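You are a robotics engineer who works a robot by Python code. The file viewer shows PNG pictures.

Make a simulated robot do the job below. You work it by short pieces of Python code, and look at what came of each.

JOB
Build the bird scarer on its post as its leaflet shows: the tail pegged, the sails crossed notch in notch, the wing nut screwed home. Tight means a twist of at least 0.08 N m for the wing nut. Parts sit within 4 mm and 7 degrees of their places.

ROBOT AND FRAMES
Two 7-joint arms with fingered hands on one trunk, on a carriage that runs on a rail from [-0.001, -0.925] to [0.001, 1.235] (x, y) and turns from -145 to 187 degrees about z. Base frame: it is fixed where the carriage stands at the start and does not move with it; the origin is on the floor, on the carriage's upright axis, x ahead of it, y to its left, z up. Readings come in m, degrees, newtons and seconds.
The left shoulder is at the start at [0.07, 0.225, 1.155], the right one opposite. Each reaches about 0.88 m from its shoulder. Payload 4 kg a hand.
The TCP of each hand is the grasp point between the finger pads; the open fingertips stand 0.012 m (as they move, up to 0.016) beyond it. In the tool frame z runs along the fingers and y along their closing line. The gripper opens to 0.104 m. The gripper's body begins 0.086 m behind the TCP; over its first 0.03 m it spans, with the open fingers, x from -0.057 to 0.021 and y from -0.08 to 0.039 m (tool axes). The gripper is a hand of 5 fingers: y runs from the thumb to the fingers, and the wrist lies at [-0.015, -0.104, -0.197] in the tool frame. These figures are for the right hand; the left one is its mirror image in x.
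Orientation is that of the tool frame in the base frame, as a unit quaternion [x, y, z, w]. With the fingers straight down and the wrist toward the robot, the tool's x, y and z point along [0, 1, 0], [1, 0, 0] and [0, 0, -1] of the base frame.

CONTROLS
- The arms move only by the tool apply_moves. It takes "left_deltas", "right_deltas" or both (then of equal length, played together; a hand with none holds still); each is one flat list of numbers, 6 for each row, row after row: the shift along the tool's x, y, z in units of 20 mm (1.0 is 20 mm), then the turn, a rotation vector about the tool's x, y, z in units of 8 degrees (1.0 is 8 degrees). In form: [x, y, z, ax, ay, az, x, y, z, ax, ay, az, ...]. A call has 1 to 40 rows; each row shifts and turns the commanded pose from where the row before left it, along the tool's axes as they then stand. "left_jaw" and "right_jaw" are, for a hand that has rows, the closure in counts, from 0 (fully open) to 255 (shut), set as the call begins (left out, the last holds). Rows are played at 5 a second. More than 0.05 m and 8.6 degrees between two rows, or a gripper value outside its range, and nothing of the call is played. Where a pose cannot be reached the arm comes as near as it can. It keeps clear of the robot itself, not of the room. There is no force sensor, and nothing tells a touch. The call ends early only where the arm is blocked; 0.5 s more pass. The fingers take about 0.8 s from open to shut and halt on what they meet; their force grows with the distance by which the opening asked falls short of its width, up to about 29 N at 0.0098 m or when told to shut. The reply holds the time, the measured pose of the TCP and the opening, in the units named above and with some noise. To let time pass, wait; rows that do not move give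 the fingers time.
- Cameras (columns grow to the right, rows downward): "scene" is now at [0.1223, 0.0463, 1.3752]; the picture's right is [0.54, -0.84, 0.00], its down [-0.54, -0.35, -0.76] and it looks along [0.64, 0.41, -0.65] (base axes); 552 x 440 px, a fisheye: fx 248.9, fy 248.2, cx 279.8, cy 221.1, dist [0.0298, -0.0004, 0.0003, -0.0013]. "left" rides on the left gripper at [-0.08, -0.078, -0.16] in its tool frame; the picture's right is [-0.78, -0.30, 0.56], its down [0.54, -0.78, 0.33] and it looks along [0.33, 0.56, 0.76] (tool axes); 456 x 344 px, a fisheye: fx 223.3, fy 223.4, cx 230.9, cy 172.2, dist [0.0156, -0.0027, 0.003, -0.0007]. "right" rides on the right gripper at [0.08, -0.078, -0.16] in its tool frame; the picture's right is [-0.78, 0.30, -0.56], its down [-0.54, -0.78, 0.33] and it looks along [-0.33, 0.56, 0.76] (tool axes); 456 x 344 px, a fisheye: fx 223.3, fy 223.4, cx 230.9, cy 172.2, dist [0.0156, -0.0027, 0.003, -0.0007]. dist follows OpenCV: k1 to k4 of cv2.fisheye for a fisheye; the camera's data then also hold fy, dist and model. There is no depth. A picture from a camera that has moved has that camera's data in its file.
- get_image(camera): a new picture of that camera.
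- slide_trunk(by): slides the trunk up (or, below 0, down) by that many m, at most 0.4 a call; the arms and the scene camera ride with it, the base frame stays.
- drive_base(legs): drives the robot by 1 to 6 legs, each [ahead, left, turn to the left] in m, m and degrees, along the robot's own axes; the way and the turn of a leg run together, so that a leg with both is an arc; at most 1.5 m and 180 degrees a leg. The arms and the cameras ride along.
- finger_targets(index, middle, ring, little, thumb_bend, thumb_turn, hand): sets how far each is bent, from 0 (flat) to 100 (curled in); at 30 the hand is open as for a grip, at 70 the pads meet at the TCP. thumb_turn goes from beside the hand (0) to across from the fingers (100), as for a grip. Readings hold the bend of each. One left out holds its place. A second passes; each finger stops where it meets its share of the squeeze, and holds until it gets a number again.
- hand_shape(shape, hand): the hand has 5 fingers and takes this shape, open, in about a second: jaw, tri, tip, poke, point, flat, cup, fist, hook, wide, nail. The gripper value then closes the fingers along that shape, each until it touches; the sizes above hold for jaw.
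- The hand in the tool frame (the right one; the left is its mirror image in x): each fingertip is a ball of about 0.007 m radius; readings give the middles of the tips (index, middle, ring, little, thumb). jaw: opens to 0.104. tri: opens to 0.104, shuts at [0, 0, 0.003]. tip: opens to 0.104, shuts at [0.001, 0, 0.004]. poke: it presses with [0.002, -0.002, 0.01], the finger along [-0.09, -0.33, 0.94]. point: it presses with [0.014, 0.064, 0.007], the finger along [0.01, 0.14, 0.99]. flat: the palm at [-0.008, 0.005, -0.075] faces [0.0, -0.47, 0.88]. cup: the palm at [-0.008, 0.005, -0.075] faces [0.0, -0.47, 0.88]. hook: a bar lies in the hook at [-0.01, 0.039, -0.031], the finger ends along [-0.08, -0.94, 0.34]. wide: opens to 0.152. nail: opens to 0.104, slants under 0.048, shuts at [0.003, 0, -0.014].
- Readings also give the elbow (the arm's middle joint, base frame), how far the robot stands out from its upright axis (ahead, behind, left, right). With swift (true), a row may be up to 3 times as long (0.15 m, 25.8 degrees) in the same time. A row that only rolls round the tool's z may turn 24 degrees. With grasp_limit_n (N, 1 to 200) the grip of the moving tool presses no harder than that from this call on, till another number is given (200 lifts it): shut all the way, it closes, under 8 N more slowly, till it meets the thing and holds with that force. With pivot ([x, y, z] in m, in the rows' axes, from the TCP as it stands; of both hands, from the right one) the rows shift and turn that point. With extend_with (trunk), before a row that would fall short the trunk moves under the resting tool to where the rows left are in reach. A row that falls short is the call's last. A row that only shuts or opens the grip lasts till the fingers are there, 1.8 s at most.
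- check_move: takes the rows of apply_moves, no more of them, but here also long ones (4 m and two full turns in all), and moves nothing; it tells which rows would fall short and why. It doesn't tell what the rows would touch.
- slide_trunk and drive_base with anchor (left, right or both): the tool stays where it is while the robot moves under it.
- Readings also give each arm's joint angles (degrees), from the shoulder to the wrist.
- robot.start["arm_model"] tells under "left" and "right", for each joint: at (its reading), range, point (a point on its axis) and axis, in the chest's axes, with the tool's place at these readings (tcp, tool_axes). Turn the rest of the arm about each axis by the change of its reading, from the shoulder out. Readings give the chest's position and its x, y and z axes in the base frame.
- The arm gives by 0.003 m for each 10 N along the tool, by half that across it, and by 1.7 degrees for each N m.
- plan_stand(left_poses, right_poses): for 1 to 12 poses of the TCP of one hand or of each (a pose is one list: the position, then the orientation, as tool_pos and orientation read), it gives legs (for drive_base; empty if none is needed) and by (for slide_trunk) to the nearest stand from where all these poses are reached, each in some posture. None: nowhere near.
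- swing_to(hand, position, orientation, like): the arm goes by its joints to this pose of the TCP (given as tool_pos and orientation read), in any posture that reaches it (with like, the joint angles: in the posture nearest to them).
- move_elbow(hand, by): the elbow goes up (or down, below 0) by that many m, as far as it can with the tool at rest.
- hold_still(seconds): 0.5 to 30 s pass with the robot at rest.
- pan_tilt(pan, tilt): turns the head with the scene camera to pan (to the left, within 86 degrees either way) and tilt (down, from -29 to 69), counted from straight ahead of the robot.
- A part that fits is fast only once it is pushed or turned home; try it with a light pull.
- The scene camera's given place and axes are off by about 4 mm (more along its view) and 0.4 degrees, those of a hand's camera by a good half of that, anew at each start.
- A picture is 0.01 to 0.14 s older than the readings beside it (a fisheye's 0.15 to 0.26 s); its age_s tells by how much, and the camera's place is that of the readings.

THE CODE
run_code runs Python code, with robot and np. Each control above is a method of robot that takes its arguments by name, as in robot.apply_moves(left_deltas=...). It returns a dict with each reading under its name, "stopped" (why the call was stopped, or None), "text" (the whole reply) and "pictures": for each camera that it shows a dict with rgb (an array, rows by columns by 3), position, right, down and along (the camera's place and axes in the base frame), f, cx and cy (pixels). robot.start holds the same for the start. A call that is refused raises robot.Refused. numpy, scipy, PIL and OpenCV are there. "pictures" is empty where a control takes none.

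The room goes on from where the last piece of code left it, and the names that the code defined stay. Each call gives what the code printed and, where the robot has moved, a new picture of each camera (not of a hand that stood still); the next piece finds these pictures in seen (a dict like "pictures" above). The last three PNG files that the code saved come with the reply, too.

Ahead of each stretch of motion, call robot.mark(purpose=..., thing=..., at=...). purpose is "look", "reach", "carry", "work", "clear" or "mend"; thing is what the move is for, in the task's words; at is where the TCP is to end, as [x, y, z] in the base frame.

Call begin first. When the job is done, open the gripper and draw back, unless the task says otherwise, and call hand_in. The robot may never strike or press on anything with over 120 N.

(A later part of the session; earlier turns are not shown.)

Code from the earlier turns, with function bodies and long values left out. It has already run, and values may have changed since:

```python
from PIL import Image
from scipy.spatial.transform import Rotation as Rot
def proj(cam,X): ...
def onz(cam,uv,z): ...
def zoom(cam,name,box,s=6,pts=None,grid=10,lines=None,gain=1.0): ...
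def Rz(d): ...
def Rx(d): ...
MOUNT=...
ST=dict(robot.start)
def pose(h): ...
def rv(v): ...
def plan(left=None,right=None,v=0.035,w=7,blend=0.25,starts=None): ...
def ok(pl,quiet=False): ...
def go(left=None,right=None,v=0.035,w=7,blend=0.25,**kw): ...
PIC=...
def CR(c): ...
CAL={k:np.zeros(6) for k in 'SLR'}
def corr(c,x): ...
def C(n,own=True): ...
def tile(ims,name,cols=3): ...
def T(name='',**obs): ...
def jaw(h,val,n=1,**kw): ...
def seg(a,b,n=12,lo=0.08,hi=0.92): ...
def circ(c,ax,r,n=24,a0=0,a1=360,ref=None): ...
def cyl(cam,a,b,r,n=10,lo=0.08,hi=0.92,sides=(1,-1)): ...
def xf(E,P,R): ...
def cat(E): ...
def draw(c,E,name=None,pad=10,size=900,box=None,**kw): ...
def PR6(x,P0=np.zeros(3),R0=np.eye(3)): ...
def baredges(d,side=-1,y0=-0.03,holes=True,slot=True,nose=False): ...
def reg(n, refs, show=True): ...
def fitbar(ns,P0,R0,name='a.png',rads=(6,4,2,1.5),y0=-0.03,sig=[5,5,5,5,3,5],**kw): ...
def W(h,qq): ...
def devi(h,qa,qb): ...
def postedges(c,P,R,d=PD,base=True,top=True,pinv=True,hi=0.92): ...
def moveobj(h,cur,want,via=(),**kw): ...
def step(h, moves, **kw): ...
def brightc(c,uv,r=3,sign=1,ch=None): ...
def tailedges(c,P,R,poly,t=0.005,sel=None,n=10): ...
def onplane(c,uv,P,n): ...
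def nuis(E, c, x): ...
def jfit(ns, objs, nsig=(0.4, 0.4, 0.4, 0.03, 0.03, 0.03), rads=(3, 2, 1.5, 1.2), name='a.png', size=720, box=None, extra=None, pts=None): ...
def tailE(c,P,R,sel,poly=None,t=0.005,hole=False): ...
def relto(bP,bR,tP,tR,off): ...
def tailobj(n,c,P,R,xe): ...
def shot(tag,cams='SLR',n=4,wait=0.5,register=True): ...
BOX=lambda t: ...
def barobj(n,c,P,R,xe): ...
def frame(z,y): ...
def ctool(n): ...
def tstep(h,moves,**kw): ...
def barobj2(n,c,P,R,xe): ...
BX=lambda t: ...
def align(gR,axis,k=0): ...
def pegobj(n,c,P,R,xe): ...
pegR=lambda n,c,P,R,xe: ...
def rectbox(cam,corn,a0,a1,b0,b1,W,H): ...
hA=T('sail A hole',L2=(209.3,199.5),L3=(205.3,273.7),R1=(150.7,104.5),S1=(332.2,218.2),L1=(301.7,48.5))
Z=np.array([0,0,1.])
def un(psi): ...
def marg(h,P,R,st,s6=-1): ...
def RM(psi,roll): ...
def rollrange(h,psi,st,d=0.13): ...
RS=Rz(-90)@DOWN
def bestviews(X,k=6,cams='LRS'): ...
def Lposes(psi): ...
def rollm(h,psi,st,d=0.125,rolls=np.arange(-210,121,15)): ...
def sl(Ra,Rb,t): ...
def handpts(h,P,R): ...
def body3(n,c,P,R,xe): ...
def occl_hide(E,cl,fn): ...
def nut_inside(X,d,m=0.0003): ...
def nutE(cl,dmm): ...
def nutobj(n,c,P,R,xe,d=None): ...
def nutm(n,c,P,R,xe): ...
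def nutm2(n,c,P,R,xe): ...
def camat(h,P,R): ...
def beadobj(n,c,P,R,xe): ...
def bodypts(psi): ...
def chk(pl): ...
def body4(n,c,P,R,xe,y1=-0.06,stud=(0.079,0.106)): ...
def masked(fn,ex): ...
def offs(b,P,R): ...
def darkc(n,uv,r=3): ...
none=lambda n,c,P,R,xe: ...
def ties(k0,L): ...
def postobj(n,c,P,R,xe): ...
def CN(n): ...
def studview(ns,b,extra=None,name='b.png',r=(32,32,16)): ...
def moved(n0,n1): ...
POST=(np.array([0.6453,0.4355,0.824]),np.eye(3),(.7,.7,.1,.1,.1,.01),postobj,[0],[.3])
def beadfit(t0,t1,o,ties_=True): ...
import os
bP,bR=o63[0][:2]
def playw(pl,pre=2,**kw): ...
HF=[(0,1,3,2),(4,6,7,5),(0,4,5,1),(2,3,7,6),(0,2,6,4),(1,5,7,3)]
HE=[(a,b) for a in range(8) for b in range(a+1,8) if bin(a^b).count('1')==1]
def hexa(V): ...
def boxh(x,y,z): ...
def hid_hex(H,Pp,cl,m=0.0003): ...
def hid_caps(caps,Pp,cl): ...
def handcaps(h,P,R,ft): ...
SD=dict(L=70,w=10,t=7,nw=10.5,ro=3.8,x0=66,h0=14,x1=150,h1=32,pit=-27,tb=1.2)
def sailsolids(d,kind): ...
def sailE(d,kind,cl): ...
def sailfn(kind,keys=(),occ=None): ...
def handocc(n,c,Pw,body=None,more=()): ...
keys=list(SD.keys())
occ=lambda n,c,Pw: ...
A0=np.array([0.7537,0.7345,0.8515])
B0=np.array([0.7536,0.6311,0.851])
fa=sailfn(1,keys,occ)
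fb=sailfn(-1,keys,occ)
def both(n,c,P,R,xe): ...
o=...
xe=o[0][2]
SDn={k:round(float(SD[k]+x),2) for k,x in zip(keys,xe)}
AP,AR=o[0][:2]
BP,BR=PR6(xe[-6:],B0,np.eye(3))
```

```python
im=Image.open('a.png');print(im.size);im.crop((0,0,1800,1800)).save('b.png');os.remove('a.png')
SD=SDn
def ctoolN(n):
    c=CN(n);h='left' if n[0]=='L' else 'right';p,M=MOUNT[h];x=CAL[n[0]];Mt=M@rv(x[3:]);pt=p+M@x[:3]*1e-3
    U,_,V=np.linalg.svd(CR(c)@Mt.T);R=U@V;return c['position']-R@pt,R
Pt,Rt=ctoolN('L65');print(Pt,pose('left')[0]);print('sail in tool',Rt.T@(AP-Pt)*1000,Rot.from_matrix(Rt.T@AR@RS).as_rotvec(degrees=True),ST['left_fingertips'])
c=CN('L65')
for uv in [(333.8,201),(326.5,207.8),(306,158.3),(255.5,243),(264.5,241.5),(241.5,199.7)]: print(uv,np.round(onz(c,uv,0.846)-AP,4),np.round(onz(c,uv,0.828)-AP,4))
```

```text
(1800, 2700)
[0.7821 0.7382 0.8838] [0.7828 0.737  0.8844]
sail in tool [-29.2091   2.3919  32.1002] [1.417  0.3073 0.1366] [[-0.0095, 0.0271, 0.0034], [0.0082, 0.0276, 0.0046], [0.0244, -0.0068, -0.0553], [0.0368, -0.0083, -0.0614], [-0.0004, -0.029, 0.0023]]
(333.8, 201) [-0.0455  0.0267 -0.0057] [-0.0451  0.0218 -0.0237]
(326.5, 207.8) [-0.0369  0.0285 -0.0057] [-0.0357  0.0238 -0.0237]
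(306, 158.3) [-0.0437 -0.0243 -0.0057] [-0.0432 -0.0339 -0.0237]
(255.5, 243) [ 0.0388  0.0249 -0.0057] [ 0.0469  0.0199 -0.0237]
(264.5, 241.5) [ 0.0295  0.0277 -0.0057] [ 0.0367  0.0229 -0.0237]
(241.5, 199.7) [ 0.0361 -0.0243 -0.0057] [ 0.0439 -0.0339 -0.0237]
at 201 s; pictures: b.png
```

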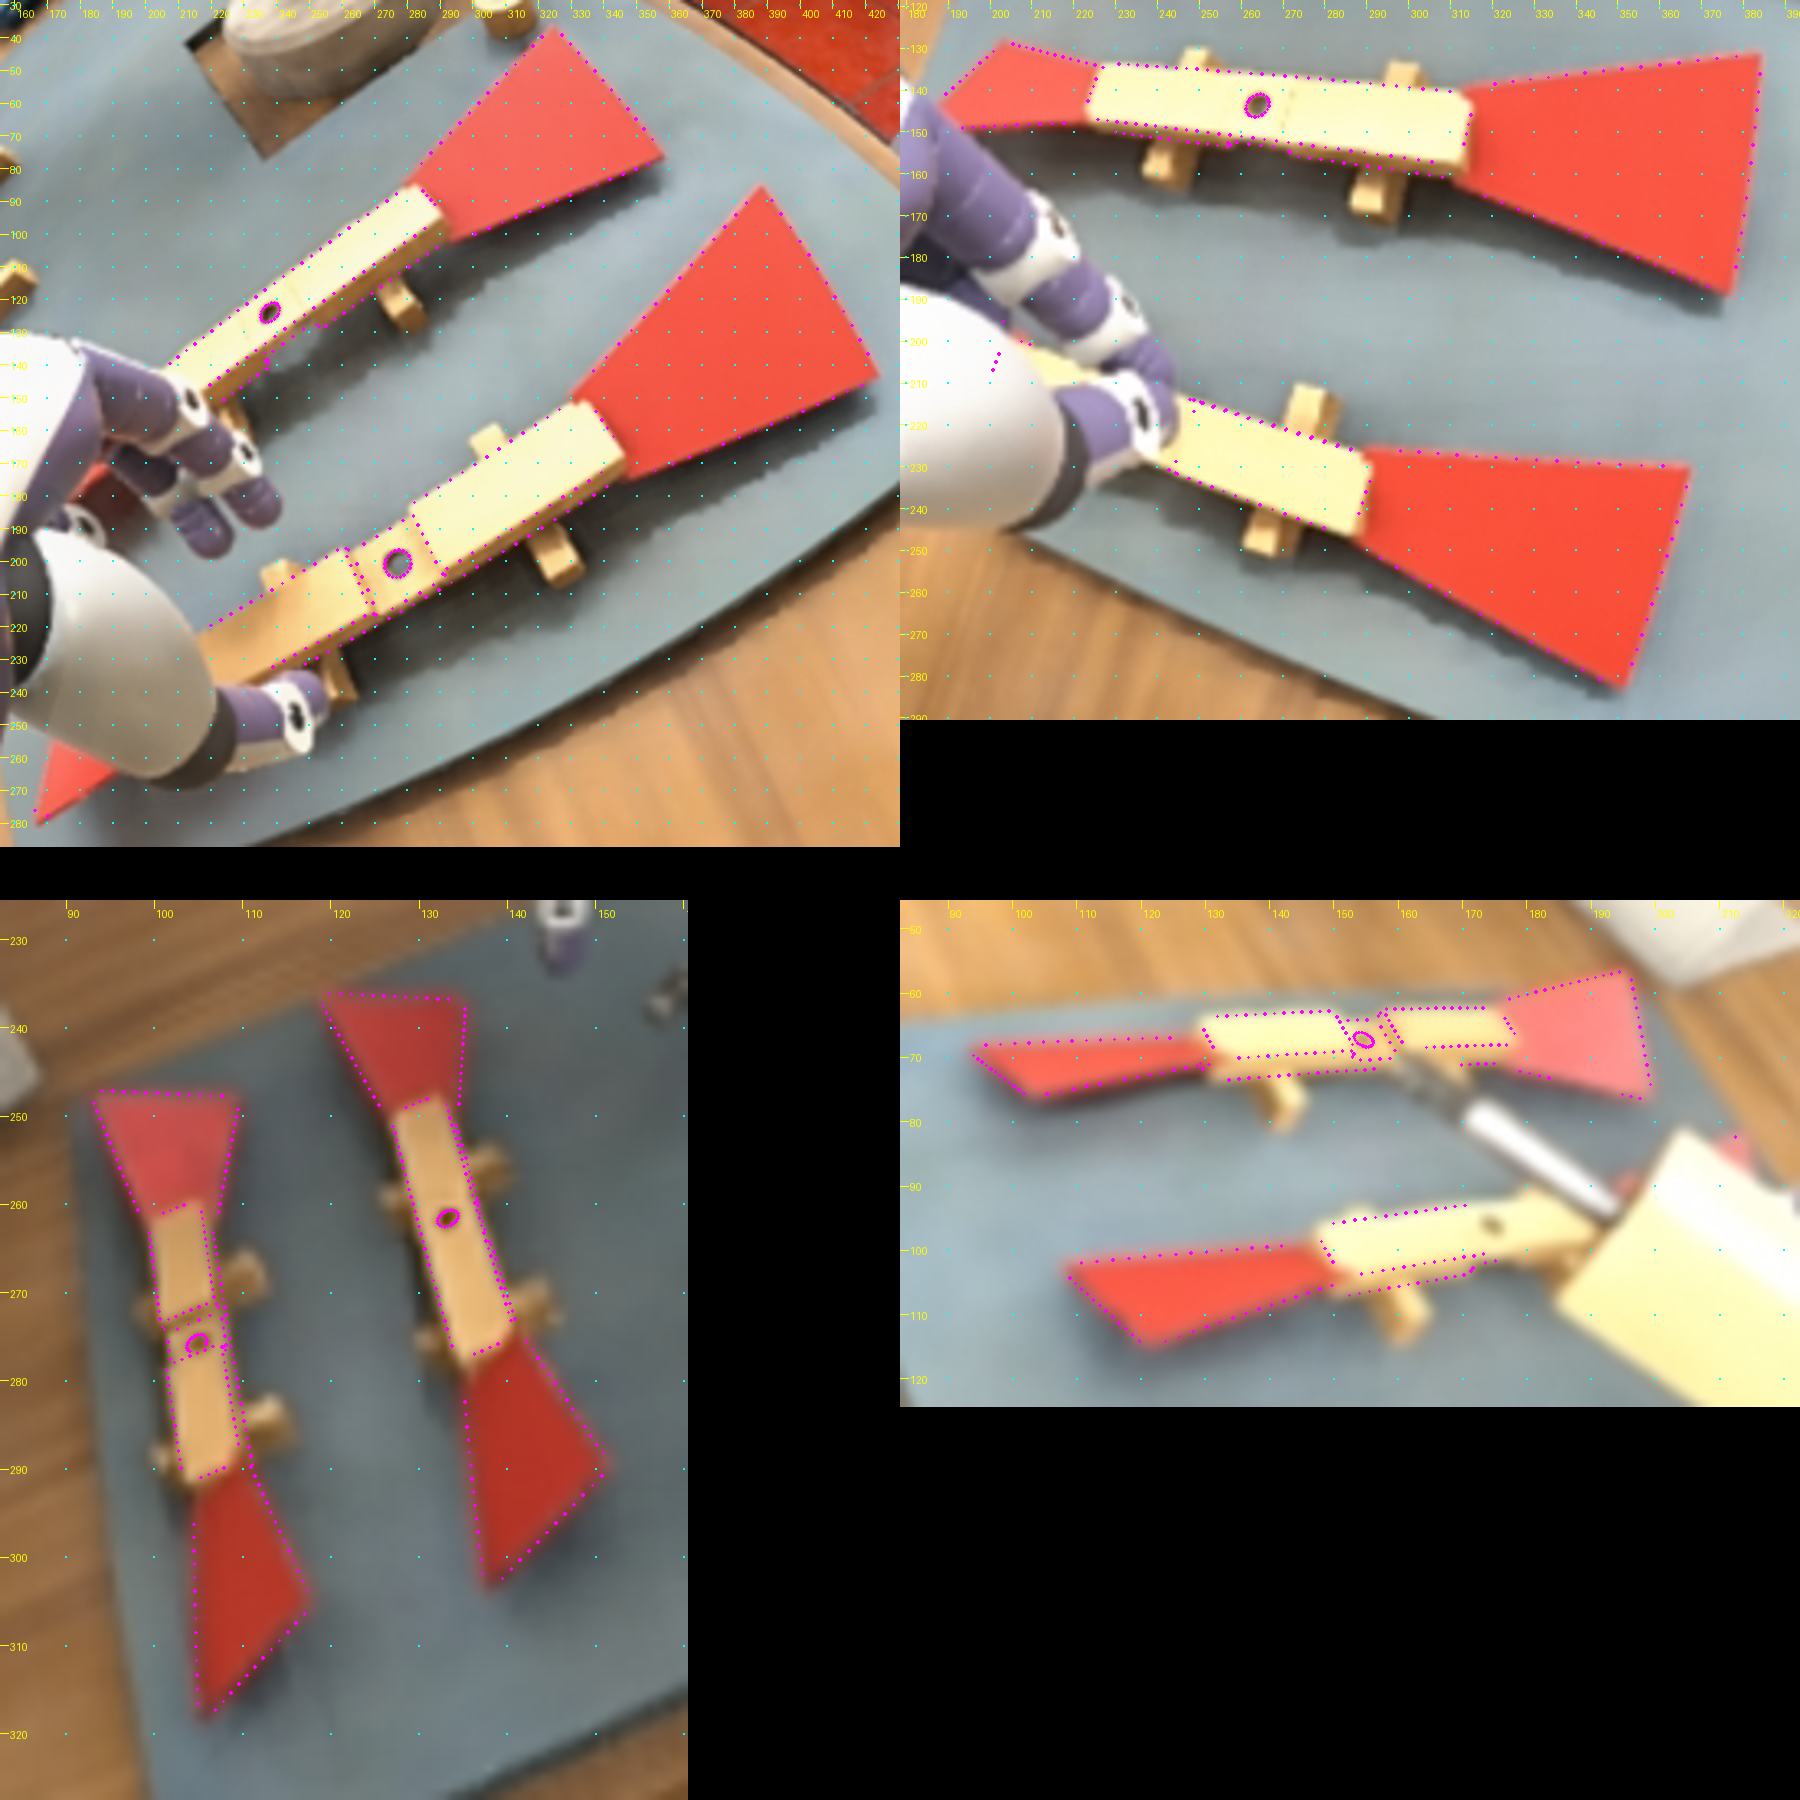

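```python
tstep('left',[([0,2.7,14],[0,0,0.1],2),([0,0,9.5],[0,0,0],2),([0,0,3.3],[0,0,0],1)])
shot('66',cams='L',register=True)
NS={'L':(.01,.01,.01,.001,.001,.001)}
Pt,Rt=ctool('L66');f=moved('L65','L66')
o=jfit(['L66'],[(AP,AR,(2,2,2,.3,.3,.3),sailfn(1,(),occ))],rads=(3,2,1.5,1.2),name='a.png',size=900)
print('sail in tool',Rt.T@(o[0][0]-Pt)*1000,Rot.from_matrix(Rt.T@o[0][1]@RS).as_rotvec(degrees=True),ST['left_fingertips'])
```

```text
left moved mm [  1.1  -3.4 -26.4] at [0.7839 0.7336 0.858 ] w 0.0408 t 202.2
L66 44 [ 1.24 -0.07 -0.56  0.06 -0.14 -0.06] [0.63 0.97 0.91 0.06 0.03 0.05]
  L66 164 / 169 med 0.18;
 nuis {'L66': [0.0, -0.0, 0.0, -0.0, 0.0, 0.0]}
 pose [0.7534 0.7332 0.8525] [ 1.63 -0.15 -0.05] []
sail in tool [-29.1267  -0.9147   5.1542] [1.6842 0.0987 0.212 ] [[-0.0095, 0.0271, 0.0034], [0.0082, 0.0276, 0.0046], [0.0244, -0.0068, -0.0553], [0.0368, -0.0083, -0.0614], [-0.0004, -0.029, 0.0023]]
at 203 s; pictures: scene, left, a.png
```

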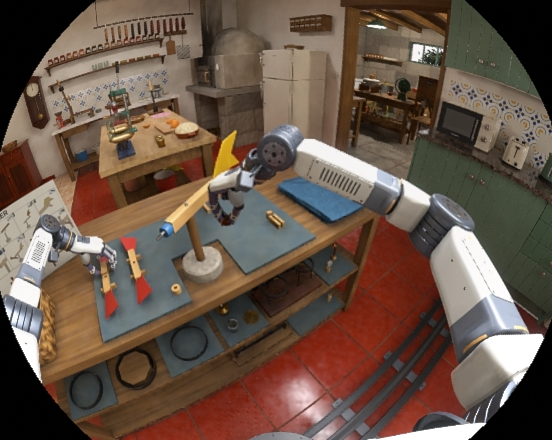

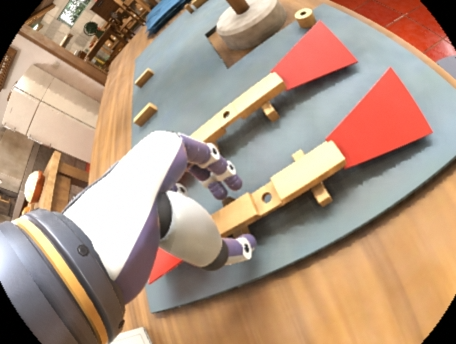

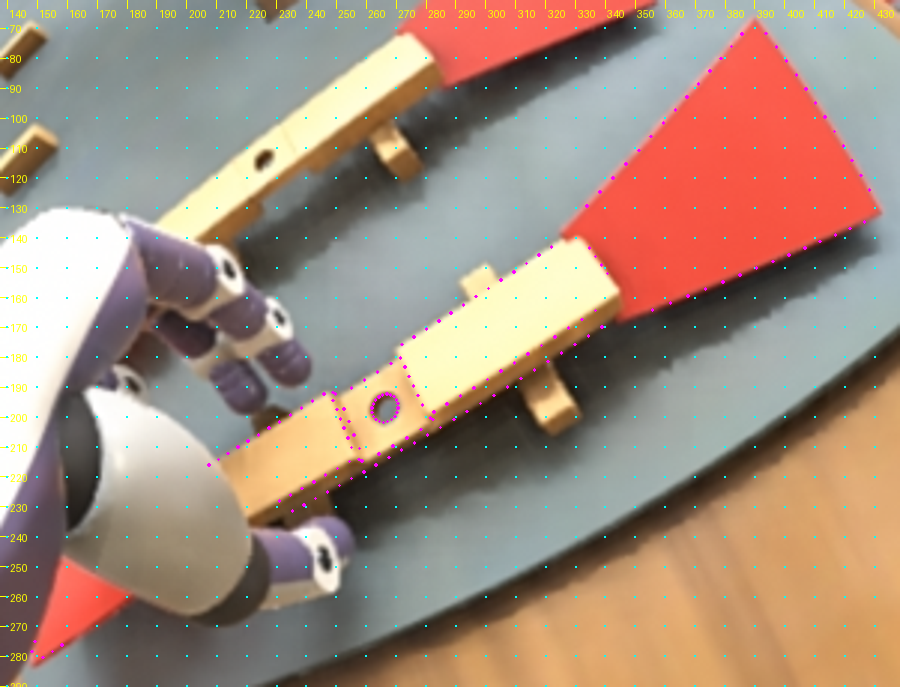

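```python
jaw('left',222,grasp_limit_n=12)
shot('67',cams='L')
Pt,Rt=ctool('L67')
o=jfit(['L67'],[(o[0][0],o[0][1],(2,2,2,1,1,1),sailfn(1,(),occ))],rads=(4,3,2,1.5,1.2),name='a.png',size=900)
iP,iR=Rt.T@(o[0][0]-Pt),Rt.T@o[0][1]
print('sail in tool',iP*1000,Rot.from_matrix(iR@RS).as_rotvec(degrees=True),ST['left_fingertips'],ST['left_gripper_width'])
def sailpts(P,R):
    hub,bl,m=sailsolids(SD,1);V=[H[0] for H in hub+bl];X=np.concatenate([v[a]+np.linspace(0,1,6)[:,None]*(v[b]-v[a]) for v in V for a,b in HE]);return X@R.T+P
def Rhandpts():
    P,R=pose('right');return np.array([a+t*(b-a) for a,b,r in handcaps('right',P,R,ST['right_fingertips']) for t in (0,.5,1)]+[P+R@[0.08,-0.078,-0.16]])
def clear(pl,iP,iR,extra=None):
    B_=bodypts(36.3);H_=Rhandpts()
    for P,R in zip(*pl['left']):
        X=sailpts(P+R@iP,R@iR);hp=handpts('left',P,R);dist=lambda a,b:int(1000*np.linalg.norm(a[:,None]-b[None],axis=2).min())
        print(np.round(P,3),'sail-body',dist(X,B_),'sail-R',dist(X,H_),'zmin',round(X[:,2].min(),3),'hand-body',dist(hp,B_),*([] if extra is None else ['sail-x',dist(X,extra),'hand-x',dist(hp,extra)]))
def mountR(bR,roll):
    ub=bR[:,1];y=np.cross(ub,np.cross(Z,ub));y/=np.linalg.norm(y);return frame(ub,rv(-ub*roll)@(-y))
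def toolfor(P,R,iP,iR): Rt=R@iR.T;return P-Rt@iP,Rt
ub=bR[:,1];tipP=bP+bR@[0,.1215,0]
Pm,Rm=toolfor(tipP+ub*0.020,mountR(bR,0),iP,iR);print(Pm,np.round(Rm,2))
Pl,Rl=pose('left')
wl=[(Pl+Z*0.05,Rl),([0.72,0.715,0.975],sl(Rl,Rm,0.3)),([0.60,0.645,1.03],sl(Rl,Rm,0.8)),(Pm+ub*0.04,Rm),(Pm,Rm)]
pl=plan(left=wl,v=0.03,w=6);ok(pl);clear(pl,iP,iR)
```

```text
left width 0.0312 [67.0, 55.0, 98.0, 99.0, 57.0, 100.0] [[-8.0, 14.0, 1.8], [9.1, 26.3, 3.8], [26.0, -7.2, -60.1], [35.4, -7.2, -65.2], [-0.4, -23.8, 3.5]]
L67 27 [ 0.1   0.02 -0.55  0.04 -0.15 -0.06] [0.84 1.   0.96 0.06 0.04 0.05]
  L67 160 / 163 med 0.17;
 nuis {'L67': [0.0, 0.0, -0.0, 0.0, -0.0, 0.0]}
 pose [0.7546 0.7364 0.8507] [1.83 0.09 2.2 ] []
sail in tool [-29.2883  -1.731    6.5076] [ 2.1639 -0.3135 -2.0052] [[-0.008, 0.014, 0.0018], [0.0091, 0.0263, 0.0038], [0.0248, -0.0056, -0.0639], [0.036, -0.0064, -0.0696], [-0.0004, -0.0238, 0.0035]] 0.0312
[0.5814 0.5726 1.0411] [[ 0.8  -0.03  0.6 ]
 [ 0.6  -0.02 -0.8 ]
 [ 0.04  1.    0.01]]
left 21 rows ok
[0.784 0.734 0.858] sail-body 242 sail-R 366 zmin 0.834 hand-body 283
[0.784 0.734 0.869] sail-body 234 sail-R 361 zmin 0.845 hand-body 279
[0.783 0.734 0.891] sail-body 219 sail-R 351 zmin 0.868 hand-body 270
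[0.774 0.731 0.917] sail-body 200 sail-R 336 zmin 0.89 hand-body 256
[0.762 0.728 0.931] sail-body 185 sail-R 323 zmin 0.897 hand-body 244
[0.749 0.724 0.944] sail-body 171 sail-R 310 zmin 0.904 hand-body 233
[0.737 0.72  0.957] sail-body 158 sail-R 298 zmin 0.912 hand-body 224
[0.724 0.716 0.97 ] sail-body 146 sail-R 286 zmin 0.92 hand-body 215
[0.711 0.709 0.979] sail-body 134 sail-R 273 zmin 0.925 hand-body 206
[0.697 0.701 0.986] sail-body 124 sail-R 260 zmin 0.929 hand-body 196
[0.682 0.693 0.992] sail-body 115 sail-R 247 zmin 0.934 hand-body 186
[0.668 0.685 0.999] sail-body 107 sail-R 236 zmin 0.94 hand-body 177
[0.654 0.677 1.005] sail-body 99 sail-R 225 zmin 0.946 hand-body 165
[0.64  0.668 1.012] sail-body 90 sail-R 216 zmin 0.954 hand-body 149
[0.626 0.66  1.018] sail-body 80 sail-R 209 zmin 0.962 hand-body 134
[0.612 0.652 1.025] sail-body 72 sail-R 203 zmin 0.972 hand-body 120
[0.598 0.642 1.03 ] sail-body 67 sail-R 194 zmin 0.981 hand-body 105
[0.586 0.631 1.034] sail-body 61 sail-R 181 zmin 0.99 hand-body 91
[0.573 0.619 1.038] sail-body 58 sail-R 169 zmin 0.999 hand-body 78
[0.565 0.602 1.041] sail-body 47 sail-R 152 zmin 1.008 hand-body 60
[0.575 0.582 1.041] sail-body 27 sail-R 129 zmin 1.01 hand-body 41
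[0.581 0.573 1.041] sail-body 17 sail-R 118 zmin 1.01 hand-body 34
at 204 s; pictures: scene, left, a.png
```

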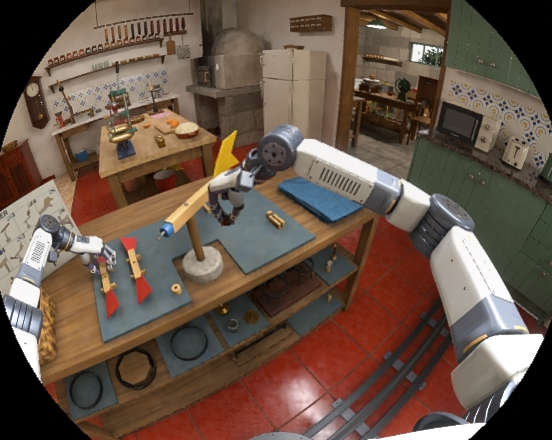

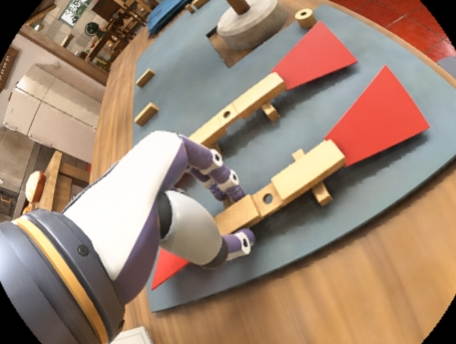

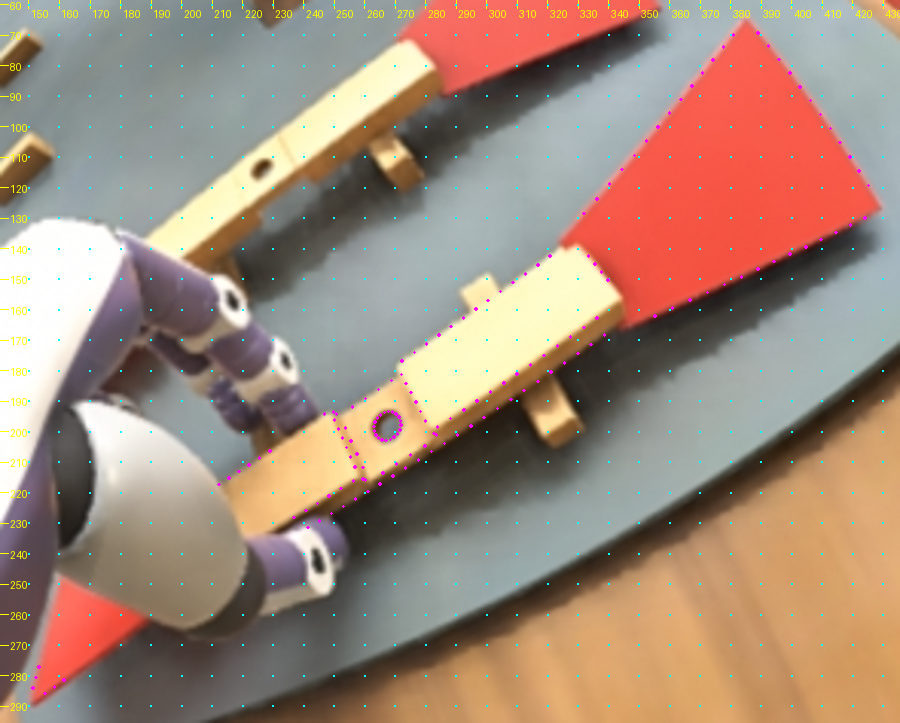

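```python
robot.mark(purpose="mend",thing="first sail: shift the grip clear of its rest",at=[0.776,0.734,0.856])
tstep('left',[([0,0,-0.5],[0,0,0],1),([-8,-0.7,0],[0,0,0],2),([0,0,2.5],[0,0,0],2)],left_jaw=162)
print(ST['left_fingertips'])
jaw('left',222,grasp_limit_n=7)
shot('68',cams='L')
Pt,Rt=ctool('L68')
o=jfit(['L68'],[(o[0][0],o[0][1],(2,2,2,1,1,2),sailfn(1,(),occ))],rads=(5,4,3,2,1.5,1.2),name='a.png',size=900)
iP,iR=Rt.T@(o[0][0]-Pt),Rt.T@o[0][1]
print('sail in tool',iP*1000,Rot.from_matrix(iR@RS).as_rotvec(degrees=True),ST['left_fingertips'],ST['left_gripper_width'])
```

```text
left moved mm [-8.2  0.3 -3. ] at [0.7755 0.7346 0.8548] w 0.0388 t 206.1
[[-0.0088, 0.0265, 0.0041], [0.0091, 0.0263, 0.0038], [0.0244, -0.0081, -0.0562], [0.0365, -0.0087, -0.062], [0.0007, -0.0275, 0.0025]]
left width 0.022 [63.0, 63.0, 100.0, 100.0, 62.0, 100.0] [[-7.7, 17.4, 3.7], [8.3, 16.7, 3.5], [25.5, -7.0, -62.4], [35.9, -7.4, -67.5], [-0.1, -15.9, 1.6]]
L68 52 [-0.31  0.03 -0.39  0.05 -0.21 -0.11] [0.97 0.99 0.96 0.05 0.03 0.05]
  L68 145 / 155 med 0.17;
 nuis {'L68': [-0.0, -0.0, 0.0, -0.0, -0.0, -0.0]}
 pose [0.7541 0.7326 0.852 ] [ 2.21 -0.39 -1.27] []
sail in tool [-20.3556   1.3167   3.5883] [2.3323 0.2992 1.3453] [[-0.0077, 0.0174, 0.0037], [0.0083, 0.0167, 0.0035], [0.0254, -0.0063, -0.0639], [0.0372, -0.0061, -0.0699], [-0.0001, -0.0159, 0.0016]] 0.022
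at 208 s; pictures: scene, left, a.png
```

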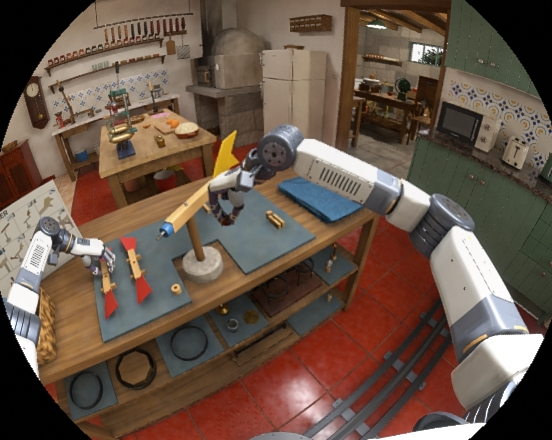

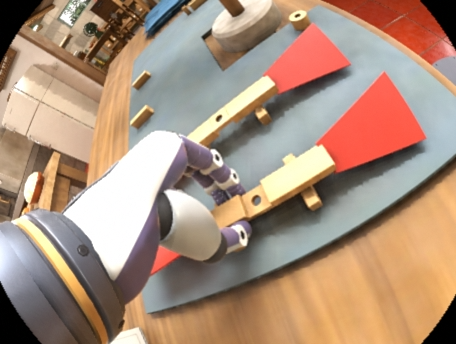

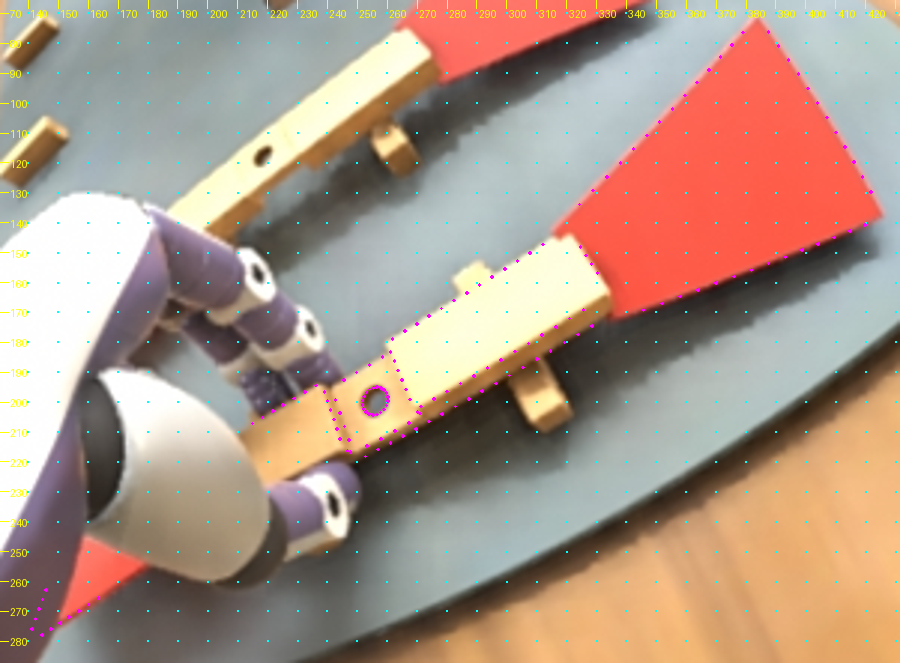

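```python
Pm,Rm=toolfor(tipP+ub*0.021,mountR(bR,0),iP,iR)
Pl,Rl=pose('left')
wl=[(Pl+Z*0.05,Rl),([0.715,0.712,0.975],sl(Rl,Rm,0.3)),([0.595,0.64,1.03],sl(Rl,Rm,0.8)),(Pm+ub*0.04,Rm),(Pm,Rm)]
robot.mark(purpose="carry",thing="first sail onto the stud",at=[float(x) for x in Pm-ub*0.039])
go(left=wl,v=0.03,w=6,grasp_limit_n=12)
shot('69')
print(ST['left_fingertips'],ST['left_gripper_width'])
```

```text
left at [0.5758 0.5658 1.0374] err mm [0.3 0.2 0.9] deg [ 0.1 -0.   0. ] w 0.0201 q [  -5.   10.   12.  117.  137.  -30. -108.]
S69 1418 [-0.4   0.4  -1.41  0.08  0.01 -0.06] [0.32 0.2  0.22 0.01 0.01 0.01]
L69 81 [ 0.62 -0.02  0.57 -0.07 -0.05 -0.09] [0.77 0.96 0.86 0.04 0.03 0.05]
R69 897 [ 0.59 -1.05  1.51 -0.09 -0.01 -0.06] [0.16 0.21 0.24 0.01 0.01 0.01]
[[-0.0091, 0.0159, 0.0038], [0.0083, 0.0167, 0.0035], [0.0253, -0.004, -0.0652], [0.0374, -0.0049, -0.0705], [-0.0001, -0.0159, 0.0016]] 0.0201
at 213 s; pictures: scene, left
```

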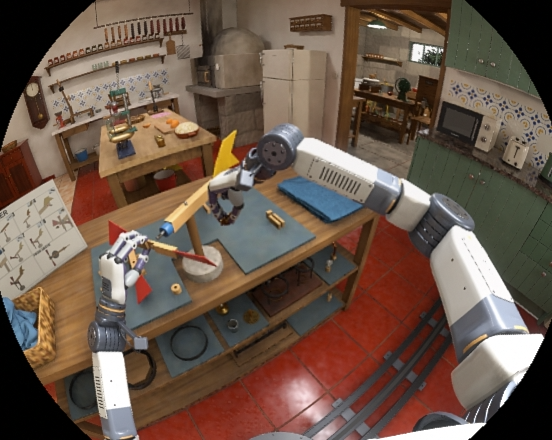

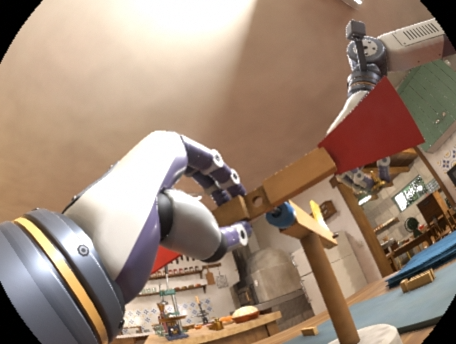

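```python
def sailH(kind,P,R):
    hub,bl,m=sailsolids(SD,kind);return [(H,P,R) for H in hub+bl]
def occl(fn,occ):
    cache={}
    def g(n,c,P,R,xe):
        E=fn(n,c,P,R,xe)
        if not E: return E
        Pp,Tt=cat(E);key=(n,len(Pp))
        if key not in cache:
            uv=proj(c,Pp);Hh,Ww=c['rgb'].shape[:2]
            cache[key]=~(occ(n,c,Pp)|(uv[:,0]<6)|(uv[:,1]<6)|(uv[:,0]>Ww-7)|(uv[:,1]>Hh-7))
        k=cache[key];return [(Pp[k],Tt[k])] if k.any() else []
    return g
BEADH=boxh((-.0125,.0125),(.075,.097),(-.0125,.0125));POSTH=boxh((-.0135,.0135),(-.0135,.0135),(-.19,-.0155));BARH=boxh((-.012,.012),(-.225,.075),(-.015,.015))
def studobj(n,c,P,R,xe):
    cl=dict(position=R.T@(c['position']-P))
    return xf(cyl(cl,[0,.109,0],[0,.1205,0],.003,6,0,1),P,R)
BY={'R':-0.02,'S':-0.08,'L':-0.14}
def stagefit(tag,b,sails,cams='LRS',rads=(3,2,1.5,1.2),sig=(2,2,2,2,2,2),pts=None,stud=True,size=880,zoomr=None,bsig=(.5,.5,.5,.7,1,1.5)):
    ns=[k+tag for k in cams];allH=[h for k,P,R in sails for h in sailH(k,P,R)]
    bo=lambda n,c,Pw:handocc(n,c,Pw,None,allH+[(BEADH,*b[:2]),(POSTH,*b[:2])])
    po=lambda n,c,Pw:handocc(n,c,Pw,None,allH+[(BEADH,*b[:2]),(BARH,*b[:2])])
    bfn=lambda n,c,P,R,xe:body4(n,c,P,R,xe)+(studobj(n,c,P,R,xe) if stud and n[0]!='L' else [])
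    objs=[(b[0],b[1],bsig,occl(bfn,bo))]
    for i,(k,P,R) in enumerate(sails):
        oth=[h for j,s in enumerate(sails) if j!=i for h in sailH(*s)]
        objs.append((P,R,sig,sailfn(k,(),lambda n,c,Pw,oth=oth:handocc(n,c,Pw,b,oth))))
    objs.append((POST[0],POST[1],POST[2],occl(postobj,po),[0],[.3]))
    o=jfit(ns,objs,rads=rads,name='a.png',size=size,pts=pts)
    for i in range(len(sails)):
        Q=o[0][1].T@o[1+i][1];p=o[0][1].T@(o[1+i][0]-o[0][0])*1000
        print('sail',i,'centre in body mm',np.round(p,2),'normal lean x,z',np.round(np.degrees(Q[[0,2],2]),2),'long axis deg',round(np.degrees(np.arctan2(Q[2,0],Q[0,0])),2),'world',round(np.degrees(np.arcsin(o[1+i][1][2,0])),2))
    return o
NS={'L':(3,3,3,.15,.15,.15)}
Pt,Rt=ctool('L69')
NS={'L':(.01,.01,.01,.001,.001,.001)}
o=jfit(['L69'],[(Pt+Rt@iP,Rt@iR,(2,2,2,2,2,2),sailfn(1,(),occ))],rads=(5,4,3,2,1.5,1.2),name=None)
iP,iR=Rt.T@(o[0][0]-Pt),Rt.T@o[0][1];print('sail in tool',iP*1000,Rot.from_matrix(iR@RS).as_rotvec(degrees=True))
NS={'L':(3,3,3,.15,.15,.15)}
o69=stagefit('69',(bP,bR),[(1,o[0][0]+ub*0.002,o[0][1])],rads=(4,3,2,1.5,1.2))
```

```text
L69 123 / 145 med 0.26;
 nuis {'L69': [0.0, -0.0, 0.0, 0.0, -0.0, -0.0]}
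 pose [0.5644 0.5464 1.0393] [-89.    -0.47  36.27] []
sail in tool [-20.5949   2.586    8.9649] [1.5831 0.3367 1.9078]
  L69 202 / 219 med 0.17;  R69 237 / 275 med 0.18;  S69 251 / 265 med 0.17;
 nuis {'L69': [1.4, -1.1, 1.2, 0.0, -0.1, 0.2], 'R69': [0.1, -0.1, 0.1, 0.0, 0.0, -0.0], 'S69': [-0.3, 0.4, -0.2, 0.0, 0.0, 0.0]}
 pose [0.6455 0.436  1.034 ] [ 1.92 -1.23 36.08] []
 pose [0.5601 0.5511 1.0362] [-90.9    0.17  37.76] []
 pose [0.645  0.4358 0.824 ] [-0.01  0.01 -0.  ] [-0.2]
sail 0 centre in body mm [ -1.24 143.32  -2.61] normal lean x,z [-1.7  -2.79] long axis deg -1.46 world -0.17
at 213 s; pictures: a.png
```

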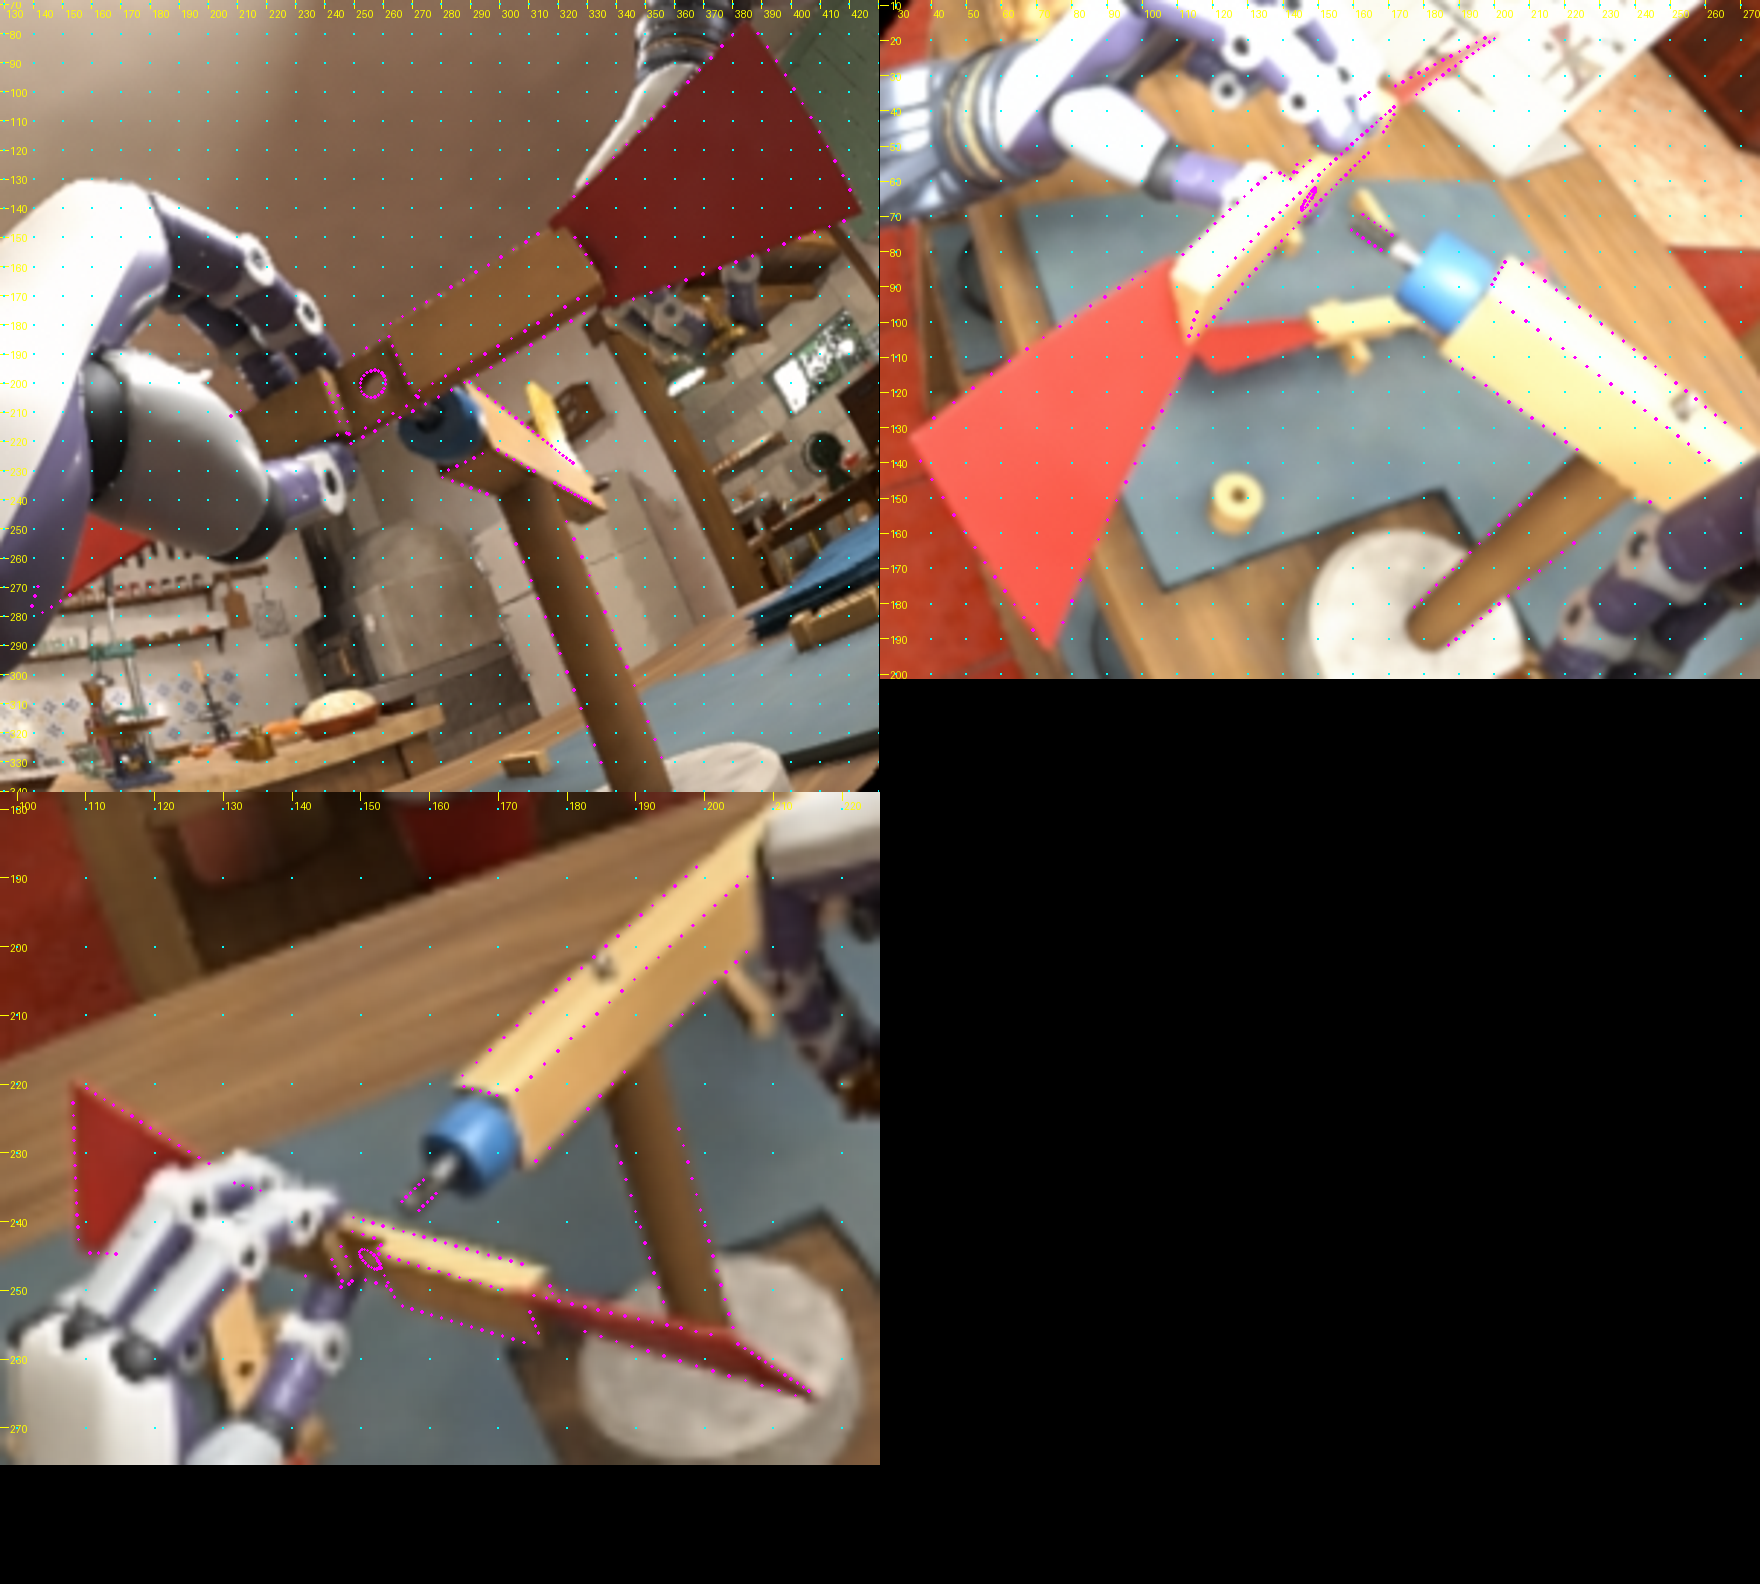

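```python
def steer(h,cur,want,n=3,tcp=None,**kw):
    Q=want[1]@cur[1].T;P=pose(h)[0] if tcp is None else tcp
    d=(want[0]+Q@(P-cur[0])-P)*1000;w=Rot.from_matrix(Q).as_rotvec(degrees=True);print('shift',np.round(d,1),'turn',np.round(w,1))
    return step(h,[(d,w,n)],**kw)
bP,bR=o69[0][:2];ub=bR[:,1]
steer('left',o69[1],(bP+bR@[0,.1305,0],mountR(bR,0)),3)
shot('70')
o70=stagefit('70',(bP,bR),[(1,*moved('L69','L70')(*o69[1][:2]))])
```

```text
shift [  9.  -10.2   2.4] turn [ 2.4  1.6 -1.6]
left moved mm [  9.7 -12.3   2.5] at [0.5853 0.5539 1.0398] w 0.0201 t 213.8
S70 1407 [-0.22  0.65 -1.32  0.08  0.01 -0.03] [0.31 0.19 0.22 0.01 0.01 0.01]
L70 70 [ 1.57 -0.25 -0.12 -0.    0.03 -0.08] [0.81 0.95 0.9  0.04 0.03 0.05]
R70 901 [ 0.18 -0.58  1.7  -0.08  0.02 -0.05] [0.16 0.23 0.24 0.01 0.01 0.01]
  L70 213 / 224 med 0.2;  R70 238 / 250 med 0.19;  S70 239 / 254 med 0.17;
 nuis {'L70': [0.9, -3.5, 2.1, 0.1, 0.0, 0.1], 'R70': [0.2, -0.1, -0.1, -0.0, 0.0, -0.0], 'S70': [-0.2, 0.3, -0.1, 0.0, 0.0, 0.0]}
 pose [0.6456 0.4359 1.0337] [ 1.87 -1.41 36.15] []
 pose [0.5683 0.5406 1.0374] [-88.35  -0.19  36.14] []
 pose [0.6453 0.436  0.824 ] [-0.01  0.01 -0.  ] [-0.2]
sail 0 centre in body mm [ -0.58 130.2   -0.52] normal lean x,z [ 0.04 -0.22] long axis deg -1.22 world 0.19
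at 214 s; pictures: scene, left, a.png
```

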